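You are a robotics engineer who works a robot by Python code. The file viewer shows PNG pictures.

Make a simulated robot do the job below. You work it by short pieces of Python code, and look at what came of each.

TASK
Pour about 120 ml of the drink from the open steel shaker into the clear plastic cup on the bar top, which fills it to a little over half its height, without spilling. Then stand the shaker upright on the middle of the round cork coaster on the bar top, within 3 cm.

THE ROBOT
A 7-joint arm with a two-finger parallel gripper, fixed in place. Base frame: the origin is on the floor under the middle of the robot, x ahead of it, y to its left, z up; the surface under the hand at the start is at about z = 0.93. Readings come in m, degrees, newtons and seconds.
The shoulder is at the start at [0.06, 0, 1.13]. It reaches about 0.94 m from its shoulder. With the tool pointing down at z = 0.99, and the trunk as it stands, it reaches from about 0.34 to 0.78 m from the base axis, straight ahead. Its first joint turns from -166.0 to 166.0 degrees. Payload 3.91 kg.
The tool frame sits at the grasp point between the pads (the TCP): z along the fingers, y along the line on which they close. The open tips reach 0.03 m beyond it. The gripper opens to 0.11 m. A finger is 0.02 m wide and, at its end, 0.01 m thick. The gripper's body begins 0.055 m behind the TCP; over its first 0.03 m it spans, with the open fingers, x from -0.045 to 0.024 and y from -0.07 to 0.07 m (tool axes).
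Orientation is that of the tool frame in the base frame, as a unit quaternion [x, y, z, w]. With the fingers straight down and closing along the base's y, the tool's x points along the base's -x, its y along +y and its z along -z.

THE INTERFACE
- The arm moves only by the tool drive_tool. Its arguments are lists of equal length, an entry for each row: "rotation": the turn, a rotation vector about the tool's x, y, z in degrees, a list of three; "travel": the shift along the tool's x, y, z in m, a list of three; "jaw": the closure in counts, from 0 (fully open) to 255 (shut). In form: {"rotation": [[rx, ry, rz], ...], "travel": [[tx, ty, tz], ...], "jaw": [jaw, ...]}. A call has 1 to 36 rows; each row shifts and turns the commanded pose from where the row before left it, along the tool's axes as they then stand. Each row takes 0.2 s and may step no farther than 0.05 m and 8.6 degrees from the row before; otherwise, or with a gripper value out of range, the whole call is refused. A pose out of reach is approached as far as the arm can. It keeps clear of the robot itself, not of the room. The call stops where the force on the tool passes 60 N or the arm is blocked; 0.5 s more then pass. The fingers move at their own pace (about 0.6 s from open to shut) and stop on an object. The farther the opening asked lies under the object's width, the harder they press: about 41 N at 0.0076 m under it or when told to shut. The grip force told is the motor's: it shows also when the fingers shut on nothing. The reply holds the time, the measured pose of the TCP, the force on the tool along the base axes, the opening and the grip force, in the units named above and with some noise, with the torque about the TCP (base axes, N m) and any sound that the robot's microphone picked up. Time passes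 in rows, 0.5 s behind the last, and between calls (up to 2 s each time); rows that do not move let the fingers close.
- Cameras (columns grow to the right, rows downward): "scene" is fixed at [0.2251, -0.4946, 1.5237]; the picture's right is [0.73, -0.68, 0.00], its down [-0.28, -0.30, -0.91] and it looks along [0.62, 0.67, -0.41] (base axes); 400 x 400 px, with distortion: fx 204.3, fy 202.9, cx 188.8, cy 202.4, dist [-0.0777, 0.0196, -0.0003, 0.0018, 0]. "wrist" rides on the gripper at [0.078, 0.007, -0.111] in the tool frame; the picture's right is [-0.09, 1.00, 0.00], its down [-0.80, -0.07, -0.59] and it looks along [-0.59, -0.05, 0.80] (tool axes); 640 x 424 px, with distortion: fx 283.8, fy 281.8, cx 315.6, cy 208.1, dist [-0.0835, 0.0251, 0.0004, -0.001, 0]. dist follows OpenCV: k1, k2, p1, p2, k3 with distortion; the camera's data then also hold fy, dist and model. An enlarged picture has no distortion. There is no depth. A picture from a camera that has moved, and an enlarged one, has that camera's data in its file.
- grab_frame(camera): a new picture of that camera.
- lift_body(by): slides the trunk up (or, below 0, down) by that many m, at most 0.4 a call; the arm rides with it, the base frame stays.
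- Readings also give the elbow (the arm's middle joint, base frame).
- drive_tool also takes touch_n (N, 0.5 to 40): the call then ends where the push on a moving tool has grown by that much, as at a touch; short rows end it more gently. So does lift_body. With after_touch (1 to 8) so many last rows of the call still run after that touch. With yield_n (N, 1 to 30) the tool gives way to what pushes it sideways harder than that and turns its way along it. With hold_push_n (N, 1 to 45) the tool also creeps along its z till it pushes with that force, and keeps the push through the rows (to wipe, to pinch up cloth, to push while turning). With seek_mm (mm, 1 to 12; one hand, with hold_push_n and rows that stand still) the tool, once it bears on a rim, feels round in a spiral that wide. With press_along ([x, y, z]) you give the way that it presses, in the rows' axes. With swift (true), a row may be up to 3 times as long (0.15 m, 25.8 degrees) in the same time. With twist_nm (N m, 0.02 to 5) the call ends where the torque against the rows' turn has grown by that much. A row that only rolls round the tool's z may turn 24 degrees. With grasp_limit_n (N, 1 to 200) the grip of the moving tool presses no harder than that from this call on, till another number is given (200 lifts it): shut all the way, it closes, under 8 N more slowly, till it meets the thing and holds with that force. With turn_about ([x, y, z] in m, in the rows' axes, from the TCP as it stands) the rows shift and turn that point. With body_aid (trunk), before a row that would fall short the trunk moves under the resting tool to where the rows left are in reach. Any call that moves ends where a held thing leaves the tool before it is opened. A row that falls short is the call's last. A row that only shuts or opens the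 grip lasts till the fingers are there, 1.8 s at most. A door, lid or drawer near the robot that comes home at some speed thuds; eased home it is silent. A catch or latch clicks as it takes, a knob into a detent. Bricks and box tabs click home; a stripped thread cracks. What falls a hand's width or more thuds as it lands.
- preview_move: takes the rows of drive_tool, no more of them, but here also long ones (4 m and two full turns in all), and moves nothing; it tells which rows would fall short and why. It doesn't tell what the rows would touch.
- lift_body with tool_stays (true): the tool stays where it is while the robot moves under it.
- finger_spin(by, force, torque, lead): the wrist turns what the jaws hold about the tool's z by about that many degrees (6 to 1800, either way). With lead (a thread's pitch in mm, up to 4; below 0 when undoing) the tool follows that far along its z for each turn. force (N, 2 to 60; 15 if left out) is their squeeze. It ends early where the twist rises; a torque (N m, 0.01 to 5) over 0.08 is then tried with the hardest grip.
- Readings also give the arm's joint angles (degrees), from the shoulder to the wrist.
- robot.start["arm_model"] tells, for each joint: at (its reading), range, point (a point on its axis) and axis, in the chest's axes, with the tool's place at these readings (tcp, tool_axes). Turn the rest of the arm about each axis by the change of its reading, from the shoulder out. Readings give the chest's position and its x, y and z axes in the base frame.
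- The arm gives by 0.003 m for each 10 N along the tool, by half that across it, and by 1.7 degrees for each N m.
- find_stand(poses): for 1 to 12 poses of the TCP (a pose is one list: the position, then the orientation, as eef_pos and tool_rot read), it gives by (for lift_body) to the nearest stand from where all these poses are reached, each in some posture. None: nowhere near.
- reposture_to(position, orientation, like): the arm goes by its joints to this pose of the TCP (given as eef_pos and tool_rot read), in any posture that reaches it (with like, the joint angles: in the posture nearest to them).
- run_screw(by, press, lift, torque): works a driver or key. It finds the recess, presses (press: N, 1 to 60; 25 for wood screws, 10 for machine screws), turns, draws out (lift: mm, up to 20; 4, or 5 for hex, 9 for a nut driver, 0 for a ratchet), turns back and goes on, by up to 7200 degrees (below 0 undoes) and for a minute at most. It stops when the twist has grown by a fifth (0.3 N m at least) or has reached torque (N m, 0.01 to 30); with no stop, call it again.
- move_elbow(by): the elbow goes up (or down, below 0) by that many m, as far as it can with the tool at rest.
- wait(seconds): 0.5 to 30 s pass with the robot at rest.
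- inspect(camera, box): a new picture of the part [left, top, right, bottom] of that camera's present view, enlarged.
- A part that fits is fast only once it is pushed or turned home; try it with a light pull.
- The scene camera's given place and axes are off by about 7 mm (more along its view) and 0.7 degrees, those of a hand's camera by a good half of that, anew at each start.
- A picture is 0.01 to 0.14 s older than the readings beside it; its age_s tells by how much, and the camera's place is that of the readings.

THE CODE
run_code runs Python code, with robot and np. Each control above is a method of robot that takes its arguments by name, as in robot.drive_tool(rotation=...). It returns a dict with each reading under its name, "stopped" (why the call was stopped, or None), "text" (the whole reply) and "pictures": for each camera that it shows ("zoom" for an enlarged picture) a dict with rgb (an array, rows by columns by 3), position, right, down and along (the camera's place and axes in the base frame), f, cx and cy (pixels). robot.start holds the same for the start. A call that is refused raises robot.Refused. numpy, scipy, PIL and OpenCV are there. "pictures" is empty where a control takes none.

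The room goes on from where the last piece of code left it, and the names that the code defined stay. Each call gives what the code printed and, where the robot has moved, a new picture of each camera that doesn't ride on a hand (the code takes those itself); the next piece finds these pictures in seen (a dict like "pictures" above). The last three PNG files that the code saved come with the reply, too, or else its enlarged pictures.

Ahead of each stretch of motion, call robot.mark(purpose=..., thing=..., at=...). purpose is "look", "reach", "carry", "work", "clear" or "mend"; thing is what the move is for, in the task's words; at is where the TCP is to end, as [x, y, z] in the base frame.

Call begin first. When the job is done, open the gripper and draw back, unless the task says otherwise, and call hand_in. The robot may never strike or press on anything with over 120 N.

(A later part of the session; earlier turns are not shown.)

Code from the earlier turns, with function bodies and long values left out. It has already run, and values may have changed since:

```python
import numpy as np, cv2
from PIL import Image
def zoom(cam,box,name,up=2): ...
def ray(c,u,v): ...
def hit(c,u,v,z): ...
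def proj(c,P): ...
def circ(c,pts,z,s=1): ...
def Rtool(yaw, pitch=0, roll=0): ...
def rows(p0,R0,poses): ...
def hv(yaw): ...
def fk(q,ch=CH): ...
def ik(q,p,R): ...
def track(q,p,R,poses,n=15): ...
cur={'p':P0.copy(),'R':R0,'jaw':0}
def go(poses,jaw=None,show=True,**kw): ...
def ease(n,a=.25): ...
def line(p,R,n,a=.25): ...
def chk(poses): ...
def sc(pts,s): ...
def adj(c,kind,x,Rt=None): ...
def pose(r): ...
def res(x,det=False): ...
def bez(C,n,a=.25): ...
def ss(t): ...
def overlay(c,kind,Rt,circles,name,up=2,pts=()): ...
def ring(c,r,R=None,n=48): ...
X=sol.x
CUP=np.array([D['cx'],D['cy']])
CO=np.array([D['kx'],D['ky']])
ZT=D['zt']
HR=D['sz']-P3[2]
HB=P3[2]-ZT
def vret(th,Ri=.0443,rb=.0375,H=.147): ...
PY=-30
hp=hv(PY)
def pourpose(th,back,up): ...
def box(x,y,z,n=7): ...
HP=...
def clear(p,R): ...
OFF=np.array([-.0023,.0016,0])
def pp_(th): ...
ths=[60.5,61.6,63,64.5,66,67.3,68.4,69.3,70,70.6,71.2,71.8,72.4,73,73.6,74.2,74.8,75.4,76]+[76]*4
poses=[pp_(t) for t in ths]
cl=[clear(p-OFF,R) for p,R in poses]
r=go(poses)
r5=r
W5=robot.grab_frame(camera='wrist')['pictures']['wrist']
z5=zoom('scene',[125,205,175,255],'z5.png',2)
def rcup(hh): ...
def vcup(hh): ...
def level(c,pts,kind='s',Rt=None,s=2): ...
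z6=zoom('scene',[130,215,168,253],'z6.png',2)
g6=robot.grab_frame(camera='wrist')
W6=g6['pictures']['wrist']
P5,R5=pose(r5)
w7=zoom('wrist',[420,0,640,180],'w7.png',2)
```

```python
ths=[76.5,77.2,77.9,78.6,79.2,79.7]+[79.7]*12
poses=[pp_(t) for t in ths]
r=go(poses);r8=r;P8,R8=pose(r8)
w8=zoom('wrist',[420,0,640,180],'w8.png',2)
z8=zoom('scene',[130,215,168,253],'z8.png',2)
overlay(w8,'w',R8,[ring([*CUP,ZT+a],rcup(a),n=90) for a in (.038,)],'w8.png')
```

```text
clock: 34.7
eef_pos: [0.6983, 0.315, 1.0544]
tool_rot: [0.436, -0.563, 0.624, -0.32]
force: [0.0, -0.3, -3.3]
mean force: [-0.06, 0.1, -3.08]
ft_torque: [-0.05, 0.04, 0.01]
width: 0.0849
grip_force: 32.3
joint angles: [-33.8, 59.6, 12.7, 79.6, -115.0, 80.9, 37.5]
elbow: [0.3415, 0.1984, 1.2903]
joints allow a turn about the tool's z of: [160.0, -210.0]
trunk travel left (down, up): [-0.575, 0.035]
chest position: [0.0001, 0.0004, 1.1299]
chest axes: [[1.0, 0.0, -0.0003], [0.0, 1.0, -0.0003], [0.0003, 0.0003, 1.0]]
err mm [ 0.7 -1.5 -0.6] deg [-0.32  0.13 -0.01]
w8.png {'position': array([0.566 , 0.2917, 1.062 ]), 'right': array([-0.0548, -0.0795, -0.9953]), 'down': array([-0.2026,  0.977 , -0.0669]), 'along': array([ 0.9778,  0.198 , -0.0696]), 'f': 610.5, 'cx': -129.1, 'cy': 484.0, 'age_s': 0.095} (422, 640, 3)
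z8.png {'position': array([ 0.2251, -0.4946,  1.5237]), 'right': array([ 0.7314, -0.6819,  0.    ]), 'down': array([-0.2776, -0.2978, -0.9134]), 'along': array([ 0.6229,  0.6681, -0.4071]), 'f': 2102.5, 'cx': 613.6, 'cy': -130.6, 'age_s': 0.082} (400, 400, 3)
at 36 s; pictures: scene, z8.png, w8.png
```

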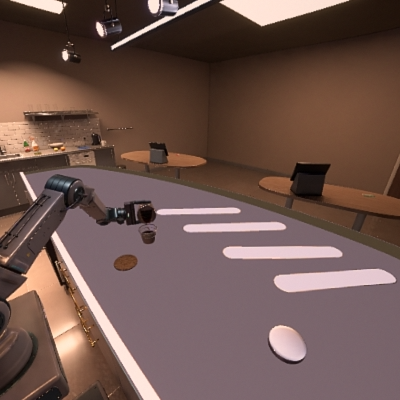

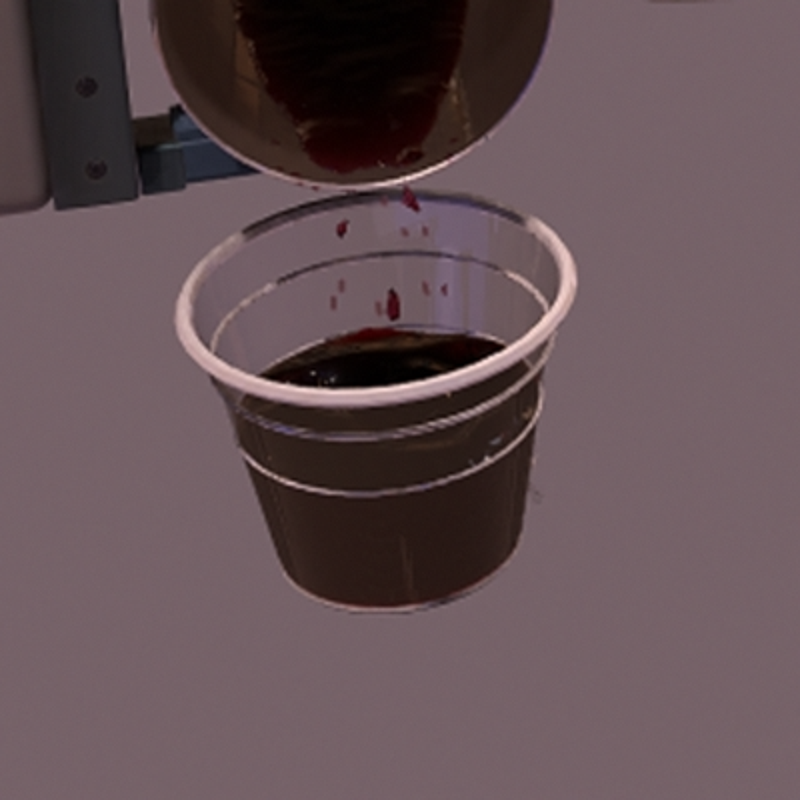

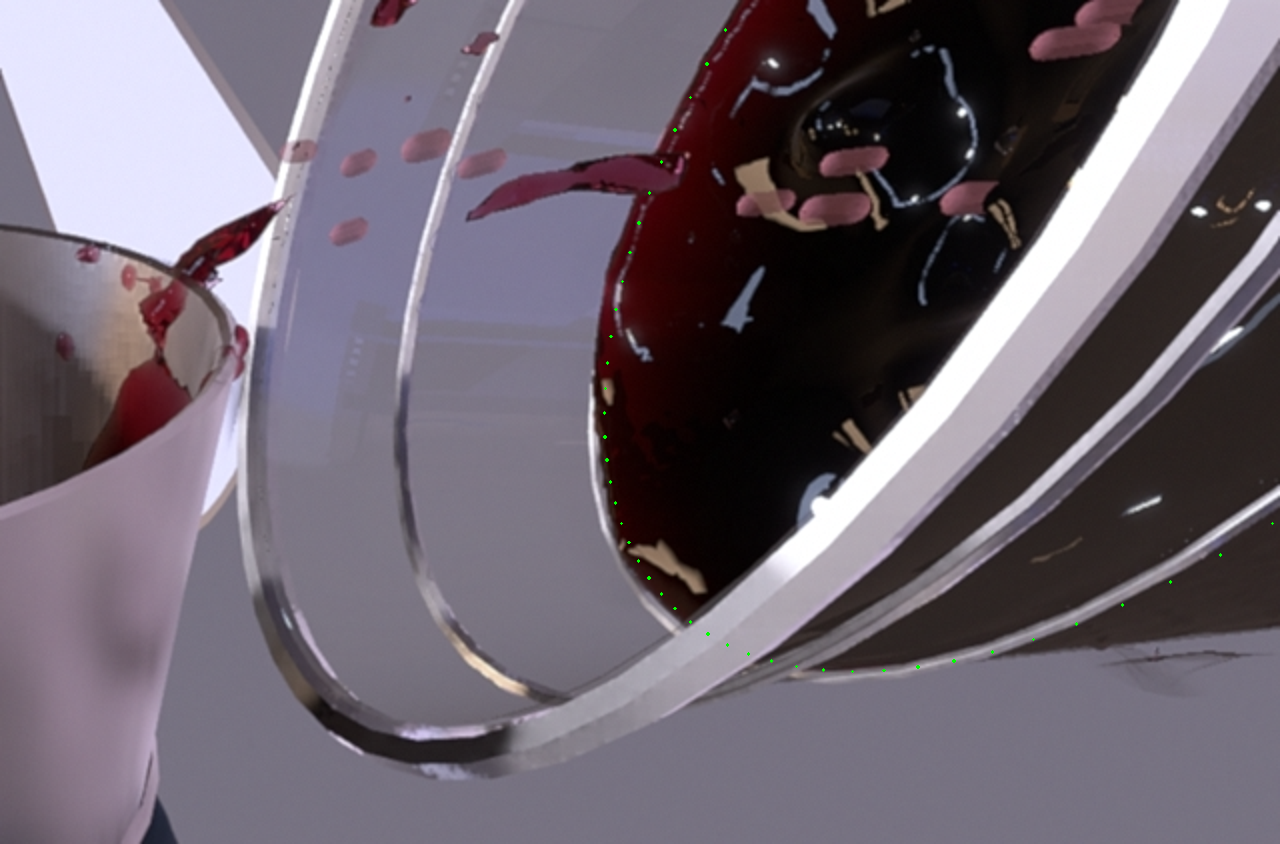

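```python
w9=zoom('wrist',[420,0,640,180],'w9.png',2)
z9=zoom('scene',[130,215,168,253],'z9.png',2)
overlay(w9,'w',R8,[ring([*CUP,ZT+a],rcup(a),n=90) for a in (.038,)],'w9.png')
```

```text
w9.png {'position': array([0.566 , 0.2917, 1.062 ]), 'right': array([-0.0548, -0.0794, -0.9953]), 'down': array([-0.2026,  0.977 , -0.0668]), 'along': array([ 0.9778,  0.198 , -0.0695]), 'f': 610.5, 'cx': -129.1, 'cy': 484.0, 'age_s': 0.07} (422, 640, 3)
z9.png {'position': array([ 0.2251, -0.4946,  1.5237]), 'right': array([ 0.7314, -0.6819,  0.    ]), 'down': array([-0.2776, -0.2978, -0.9134]), 'along': array([ 0.6229,  0.6681, -0.4071]), 'f': 2102.5, 'cx': 613.6, 'cy': -130.6, 'age_s': 0.09} (400, 400, 3)
at 39 s; pictures: z9.png, w9.png
```

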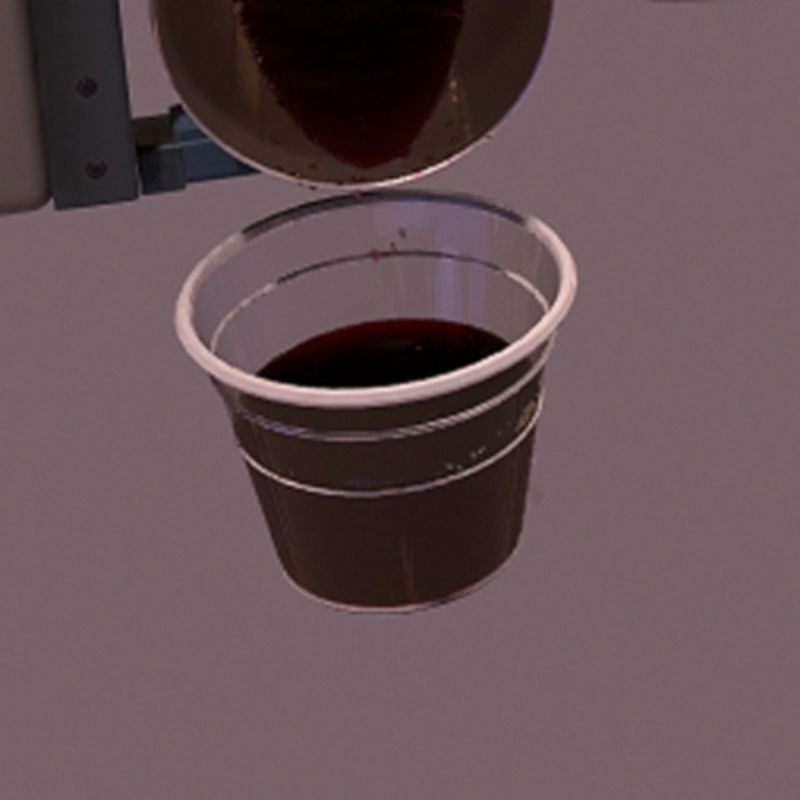

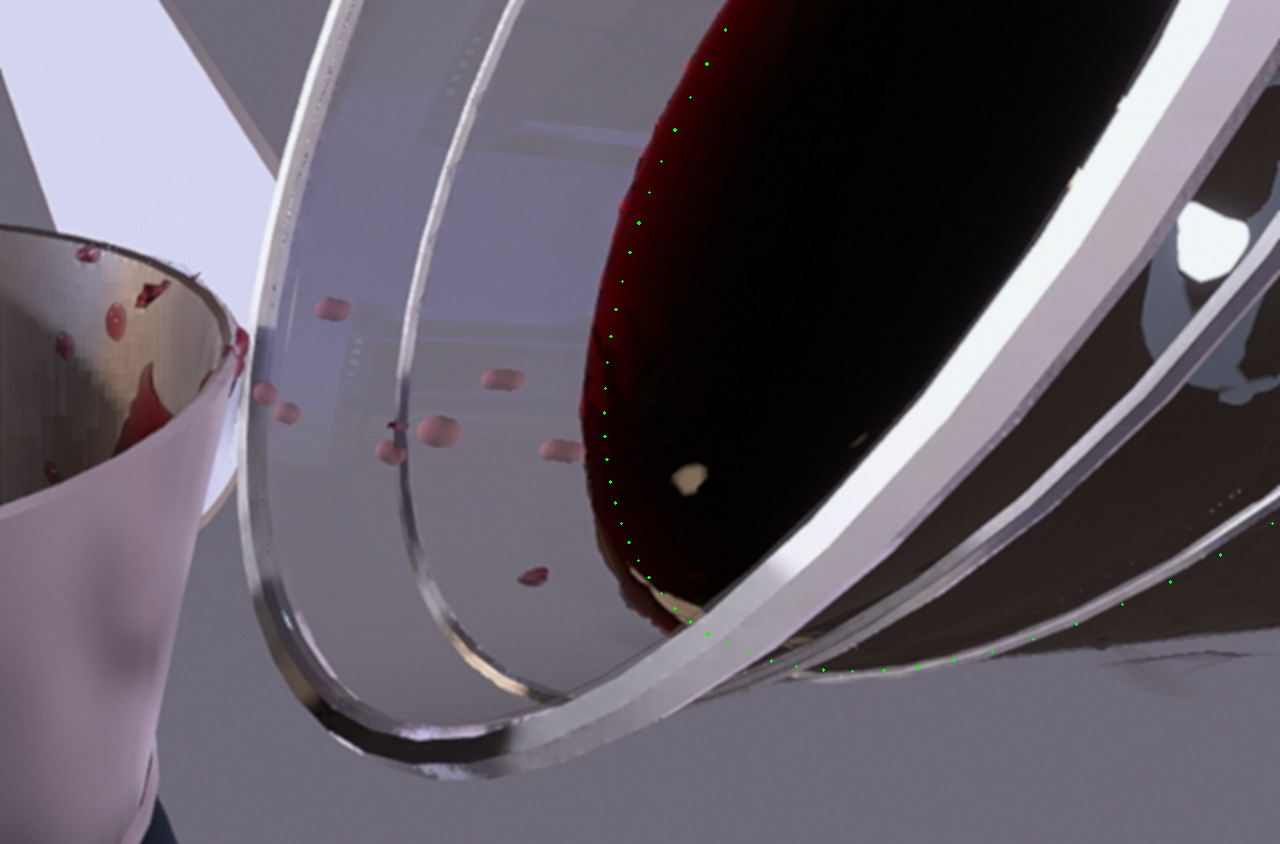

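```python
A=[pp_(t) for t in (78.6,76,72.5,68.5,64.2,60)]
pa=A[-1][0];pend=np.r_[CO,ZT+.005+HB+.012]+OFF*.7
N=26
from math import comb
C=[pa,pa+[.004,.008,.09],pa+[.0,.01,.13],[.60,.25,1.16],pend+[0,0,.16],pend+[0,0,.10],pend];m=len(C)-1
t=np.linspace(0,1,400)[:,None];B=sum(comb(m,i)*t**i*(1-t)**(m-i)*np.array(C[i]) for i in range(m+1))
s=np.r_[0,np.cumsum(np.linalg.norm(np.diff(B,axis=0),axis=1))];s/=s[-1]
tt=(np.arange(N)+.5)/N;v=np.minimum(np.interp(tt,[0,.25,.45],[.5,.55,1]),(1-tt)/.3);e=np.cumsum(v)/v.sum()
pts=np.c_[[np.interp(e,s,B[:,k]) for k in range(3)]].T
thb=[54.5,48.5,42,35.5,29,22.5,16.5,11,6.5,3,1,0]+[0]*(N-12)
poses=A+[(p,Rtool(PY,5,t_)) for p,t_ in zip(pts,thb)]
cl=[clear(p-OFF,R) for p,R in poses]
for (p,R),c in zip(poses,cl): print(p.round(3),c['finger'][0],c['body'][0],c['shaker'])
Q,T=rows(cur['p'],cur['R'],poses);pv=robot.preview_move(rotation=Q,travel=T,jaw=[255]*len(Q))['text'];print(pv)
ok=min(c['shaker'][0] for c in cl)>=12 and min(c['finger'][0] for c in cl)>=9 and min(c['shaker'][0] for c in cl[8:])>=30 and 'every row' in pv
if ok:
    robot.mark(purpose='carry',thing='steel shaker to the cork coaster',at=np.r_[CO,1.02].round(3).tolist())
    r=go(poses);r10=r
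    z10=zoom('scene',[95,205,175,285],'z10.png',2)
    W10=robot.grab_frame(camera='wrist')['pictures']['wrist'];Image.fromarray(W10['rgb']).save('w10.png')
```

```text
[0.698 0.317 1.054] 17 24 (17, 69)
[0.699 0.318 1.053] 16 23 (17, 64)
[0.699 0.32  1.051] 14 22 (17, 58)
[0.7   0.321 1.049] 12 20 (18, 51)
[0.702 0.322 1.054] 10 16 (25, 52)
[0.704 0.323 1.067] 20 23 (39, 60)
[0.705 0.324 1.079] 31 34 (50, 67)
[0.705 0.325 1.091] 41 44 (59, 75)
[0.705 0.325 1.103] 55 50 (66, 84)
[0.704 0.325 1.116] 71 56 (68, 94)
[0.701 0.324 1.128] 89 66 (65, 105)
[0.696 0.321 1.14 ] 106 80 (60, 116)
[0.689 0.316 1.15 ] 122 94 (61, 127)
[0.678 0.309 1.158] 135 108 (66, 137)
[0.665 0.3   1.164] 145 120 (74, 145)
[0.65  0.289 1.168] 152 131 (80, 150)
[0.632 0.276 1.17 ] 156 138 (83, 154)
[0.613 0.262 1.17 ] 158 143 (85, 155)
[0.594 0.248 1.169] 159 146 (83, 154)
[0.575 0.234 1.167] 162 148 (81, 151)
[0.556 0.22  1.162] 167 150 (78, 147)
[0.538 0.206 1.155] 172 150 (78, 139)
[0.521 0.194 1.144] 176 150 (81, 128)
[0.507 0.184 1.127] 177 148 (85, 112)
[0.499 0.178 1.106] 173 143 (86, 91)
[0.495 0.175 1.087] 167 138 (88, 72)
[0.494 0.174 1.07 ] 162 135 (89, 55)
[0.493 0.174 1.056] 158 133 (89, 41)
[0.493 0.174 1.046] 156 132 (89, 30)
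[0.493 0.174 1.038] 154 131 (88, 23)
[0.493 0.174 1.033] 154 131 (88, 18)
[0.493 0.174 1.032] 153 131 (88, 16)
every row is in reach
clock: 48.9
eef_pos: [0.4934, 0.1722, 1.0318]
tool_rot: [0.714, -0.191, 0.651, 0.175]
force: [0.7, -0.6, -3.5]
ft_torque: [0.0, -0.01, 0.0]
width: 0.0849
grip_force: 32.0
joint angles: [-37.6, 42.5, 10.4, 128.7, -104.7, 89.3, -10.8]
elbow: [0.2811, 0.1794, 1.3844]
joints allow a turn about the tool's z of: [190.0, -160.0]
trunk travel left (down, up): [-0.575, 0.035]
chest position: [0.0009, 0.0005, 1.1299]
chest axes: [[1.0, 0.0, -0.0003], [0.0, 1.0, -0.0003], [0.0003, 0.0003, 1.0]]
err mm [ 0.5 -1.3 -0.1] deg [ 0.07  0.27 -0.02]
z10.png {'position': array([ 0.2251, -0.4946,  1.5237]), 'right': array([ 0.7314, -0.6819,  0.    ]), 'down': array([-0.2776, -0.2978, -0.9134]), 'along': array([ 0.6229,  0.6681, -0.4071]), 'f': 983.8, 'cx': 466.3, 'cy': -12.9, 'age_s': 0.085} (400, 400, 3)
at 49 s; pictures: scene, z10.png, w10.png
```

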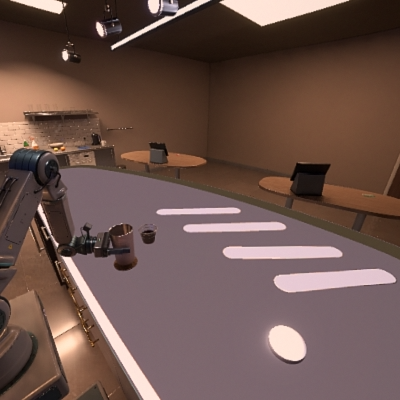

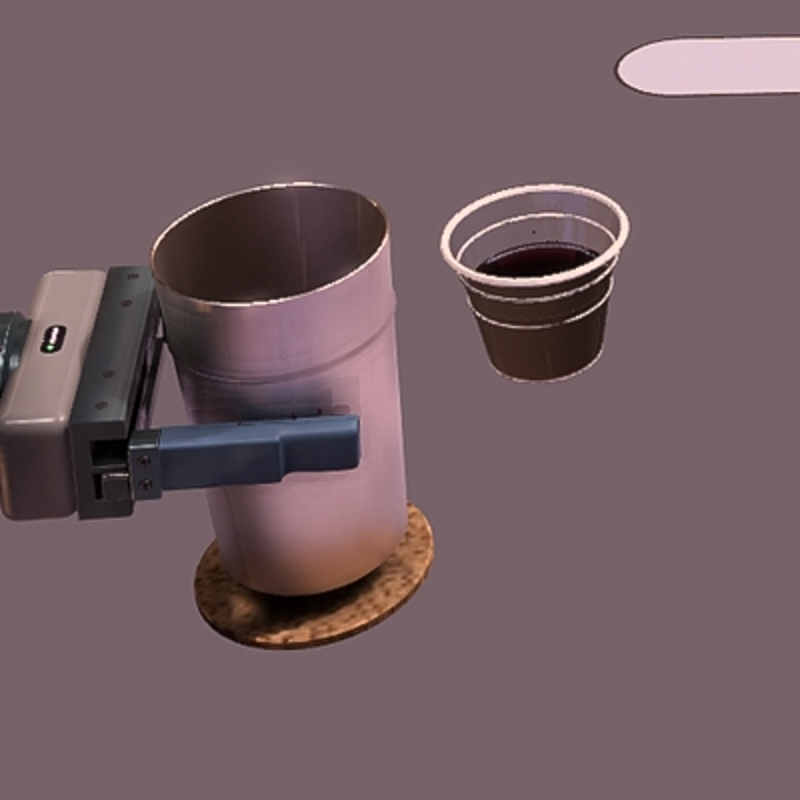

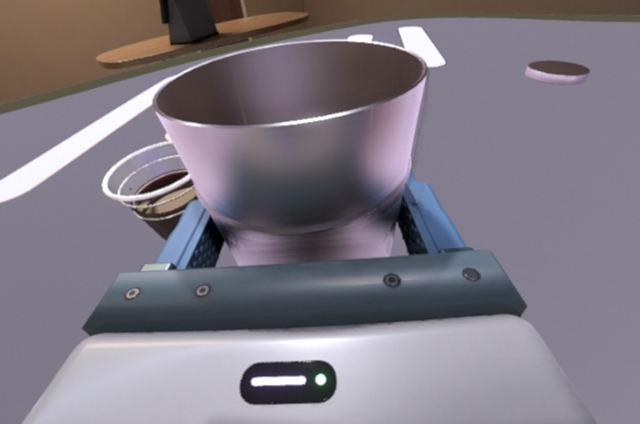

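```python
p=cur['p'].copy();Rk=cur['R']
dz=np.cumsum([.003,.003,.002,.0015,.0015,.001,.001,.001,.001,.001,.001])
poses=[(p-[0,0,d],Rk) for d in dz]
r=go(poses,touch_n=3);r11=r;print(r['stopped'])
z11=zoom('scene',[95,205,175,285],'z11.png',2)
```

```text
clock: 51.2
eef_pos: [0.4941, 0.1728, 1.0207]
tool_rot: [0.713, -0.191, 0.651, 0.176]
force: [-0.4, -0.3, -2.2]
ft_torque: [0.01, 0.0, -0.01]
width: 0.0849
grip_force: 32.2
joint angles: [-37.8, 44.1, 10.2, 128.4, -104.9, 89.6, -9.6]
elbow: [0.2839, 0.1846, 1.3774]
joints allow a turn about the tool's z of: [190.0, -160.0]
trunk travel left (down, up): [-0.576, 0.034]
chest position: [0.0007, 0.0004, 1.1298]
chest axes: [[1.0, 0.0, -0.0001], [0.0, 1.0, -0.0002], [0.0001, 0.0002, 1.0]]
stopped in row 8: the force on the tool changed by as much as was asked; the commanded pose now lies on the row's line, as far along as the tool got
err mm [ 1.2 -0.7  5.8] deg [-0.03  0.21 -0.11]
stopped in row 8: the force on the tool changed by as much as was asked; the commanded pose now lies on the row's line, as far along as the tool got
z11.png {'position': array([ 0.2251, -0.4946,  1.5237]), 'right': array([ 0.7314, -0.6819,  0.    ]), 'down': array([-0.2776, -0.2978, -0.9134]), 'along': array([ 0.6229,  0.6681, -0.4071]), 'f': 983.8, 'cx': 466.3, 'cy': -12.9, 'age_s': 0.089} (400, 400, 3)
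at 51 s; pictures: scene, z11.png
```

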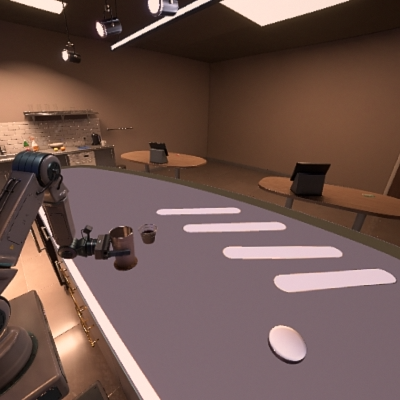

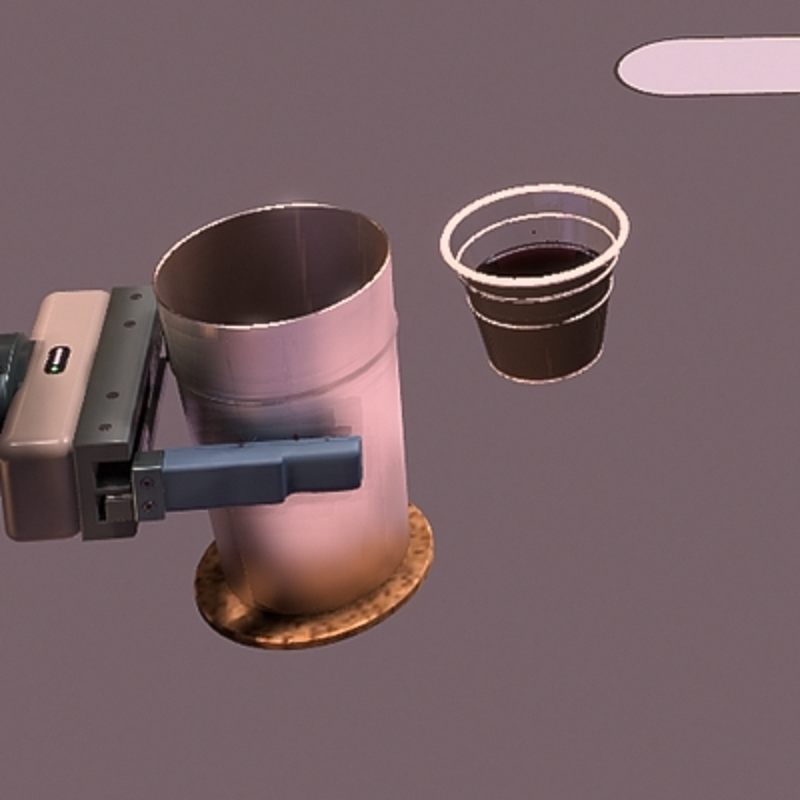

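```python
p=cur['p'].copy();Rk=cur['R']
pf=p-hp*.115+[0,0,.08]
pts,e=bez([p,p-hp*.07,p-hp*.11+[0,0,.01],pf],10,.3)
poses=[(p,Rk)]*2+[(q,Rk) for q in pts]
Q,T=rows(cur['p'],cur['R'],poses);pv=robot.preview_move(rotation=Q,travel=T,jaw=[0]*len(Q))['text'];print(pv)
if 'every row' in pv:
    robot.mark(purpose='clear',thing='steel shaker',at=pf.round(3).tolist())
    r=go([(p,Rk)],jaw=0)
    if r['width']>.105:
        r=go([(q,Rk) for q in pts],jaw=0);r12=r
    z12=zoom('scene',[95,205,175,285],'z12.png',2)
    z13=zoom('scene',[128,212,170,254],'z13.png',2)
    W12=robot.grab_frame(camera='wrist')['pictures']['wrist'];Image.fromarray(W12['rgb']).save('w12.png')
```

```text
every row is in reach
clock: 51.8
eef_pos: [0.4943, 0.1731, 1.0206]
tool_rot: [0.713, -0.191, 0.651, 0.176]
force: [0.3, -0.2, 0.0]
mean force: [0.19, -0.08, -1.42]
ft_torque: [-0.02, 0.0, 0.01]
width: 0.1101
grip_force: 0.0
joint angles: [-37.8, 44.1, 10.2, 128.3, -104.9, 89.6, -9.7]
elbow: [0.2839, 0.1846, 1.3774]
joints allow a turn about the tool's z of: [190.0, -160.0]
trunk travel left (down, up): [-0.576, 0.034]
chest position: [0.0007, 0.0004, 1.1299]
chest axes: [[1.0, 0.0, -0.0001], [0.0, 1.0, -0.0002], [0.0001, 0.0002, 1.0]]
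err mm [ 0.2  0.3 -0.1] deg [0. 0. 0.]
clock: 54.3
eef_pos: [0.393, 0.2316, 1.0995]
tool_rot: [0.714, -0.191, 0.65, 0.175]
force: [-0.1, -0.5, 0.1]
ft_torque: [-0.03, 0.0, 0.02]
width: 0.1101
grip_force: 0.0
joint angles: [-47.6, 32.0, 19.7, 131.7, -87.2, 96.2, -17.1]
elbow: [0.2084, 0.18, 1.4334]
joints allow a turn about the tool's z of: [190.0, -150.0]
trunk travel left (down, up): [-0.576, 0.034]
chest position: [0.0007, 0.0005, 1.1299]
chest axes: [[1.0, 0.0, -0.0001], [0.0, 1.0, -0.0003], [0.0001, 0.0003, 1.0]]
err mm [-1.5  1.3 -1.2] deg [0.12 0.13 0.08]
z12.png {'position': array([ 0.2251, -0.4946,  1.5237]), 'right': array([ 0.7314, -0.6819,  0.    ]), 'down': array([-0.2776, -0.2978, -0.9134]), 'along': array([ 0.6229,  0.6681, -0.4071]), 'f': 983.8, 'cx': 466.3, 'cy': -12.9, 'age_s': 0.082} (400, 400, 3)
z13.png {'position': array([ 0.2251, -0.4946,  1.5237]), 'right': array([ 0.7314, -0.6819,  0.    ]), 'down': array([-0.2776, -0.2978, -0.9134]), 'along': array([ 0.6229,  0.6681, -0.4071]), 'f': 1900.3, 'cx': 574.3, 'cy': -89.9, 'age_s': 0.082} (400, 400, 3)
at 54 s; pictures: scene, z12.png, z13.png, w12.png
```

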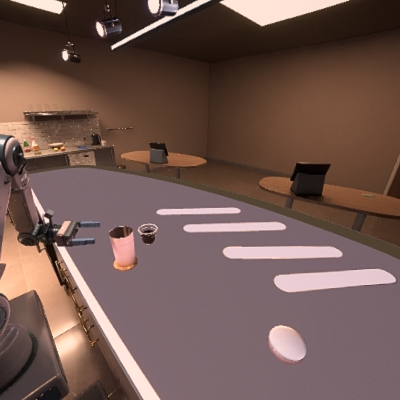

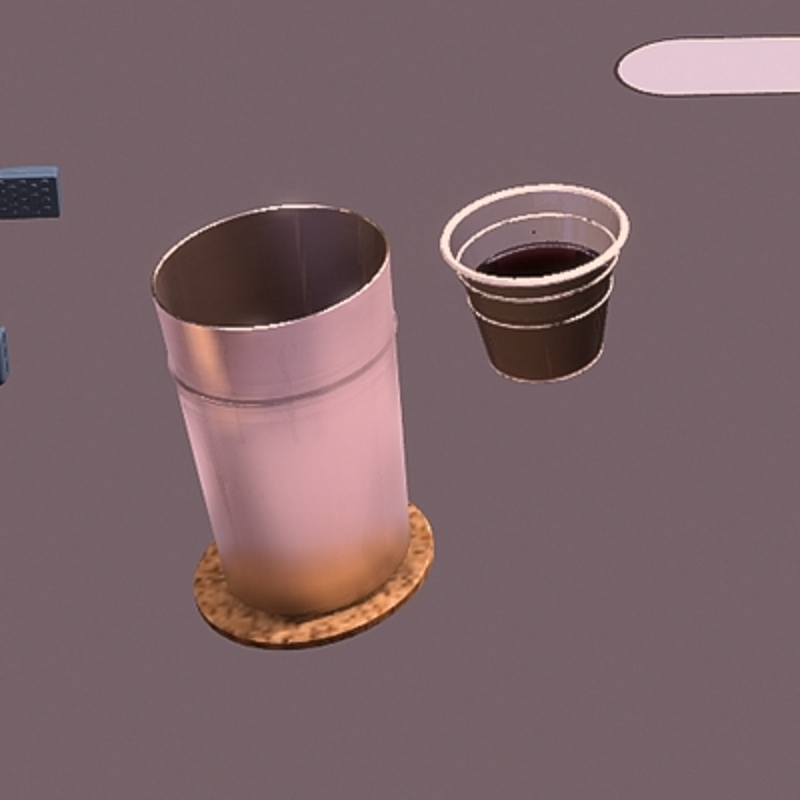

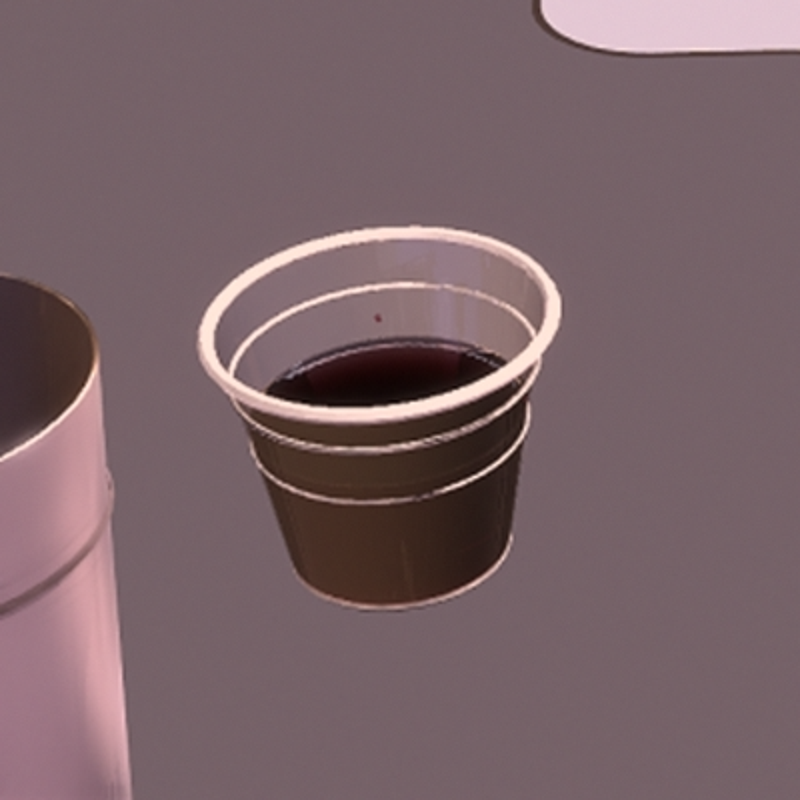

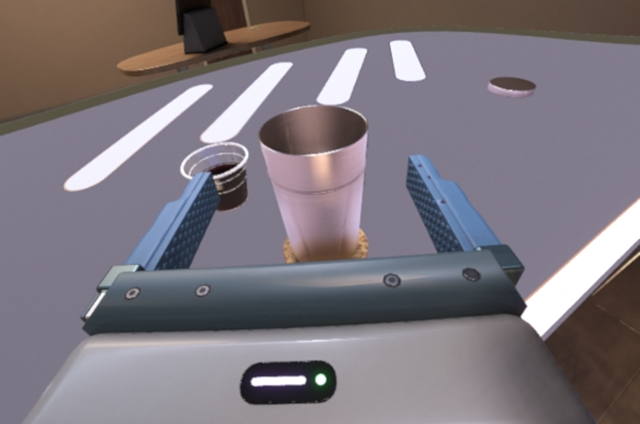

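```python
print(level(z13,[(410,338),(340,346),(290,369),(480,347)]))
ca=adj(z12,'s',X)
print('shaker rim',circ(ca,[(152,288),(175,245),(230,215),(295,204),(360,217),(391,248),(365,290),(310,317),(235,330),(175,318)],ZT+.005+HB+HR,2),'coaster',circ(ca,[(194,590),(215,625),(285,643),(360,625),(415,583),(434,535)],ZT+.005,2),CO)
zz=zoom('scene',[110,205,200,295],'zz.png',2)
```

```text
[[(np.float64(0.0411), 135)], [(np.float64(0.0418), 138)], [(np.float64(0.0413), 136)], [(np.float64(0.0412), 135)]]
shaker rim (array([0.4966, 0.1737, 0.0461]), 0.00073) coaster (array([0.4945, 0.1732, 0.0501]), 0.00042) [0.49451699 0.1723908 ]
zz.png {'position': array([ 0.2251, -0.4946,  1.5237]), 'right': array([ 0.7314, -0.6819,  0.    ]), 'down': array([-0.2776, -0.2978, -0.9134]), 'along': array([ 0.6229,  0.6681, -0.4071]), 'f': 875.3, 'cx': 349.7, 'cy': -11.1, 'age_s': 0.082} (400, 400, 3)
at 54 s; pictures: zz.png
```

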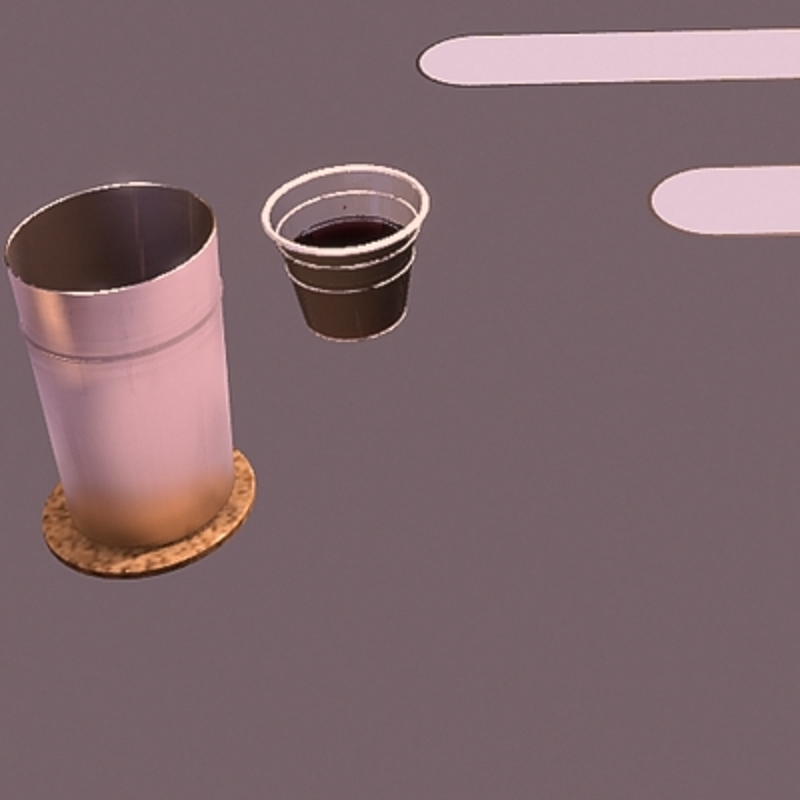

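Request:
hand_in()

```text
Handed in.
```

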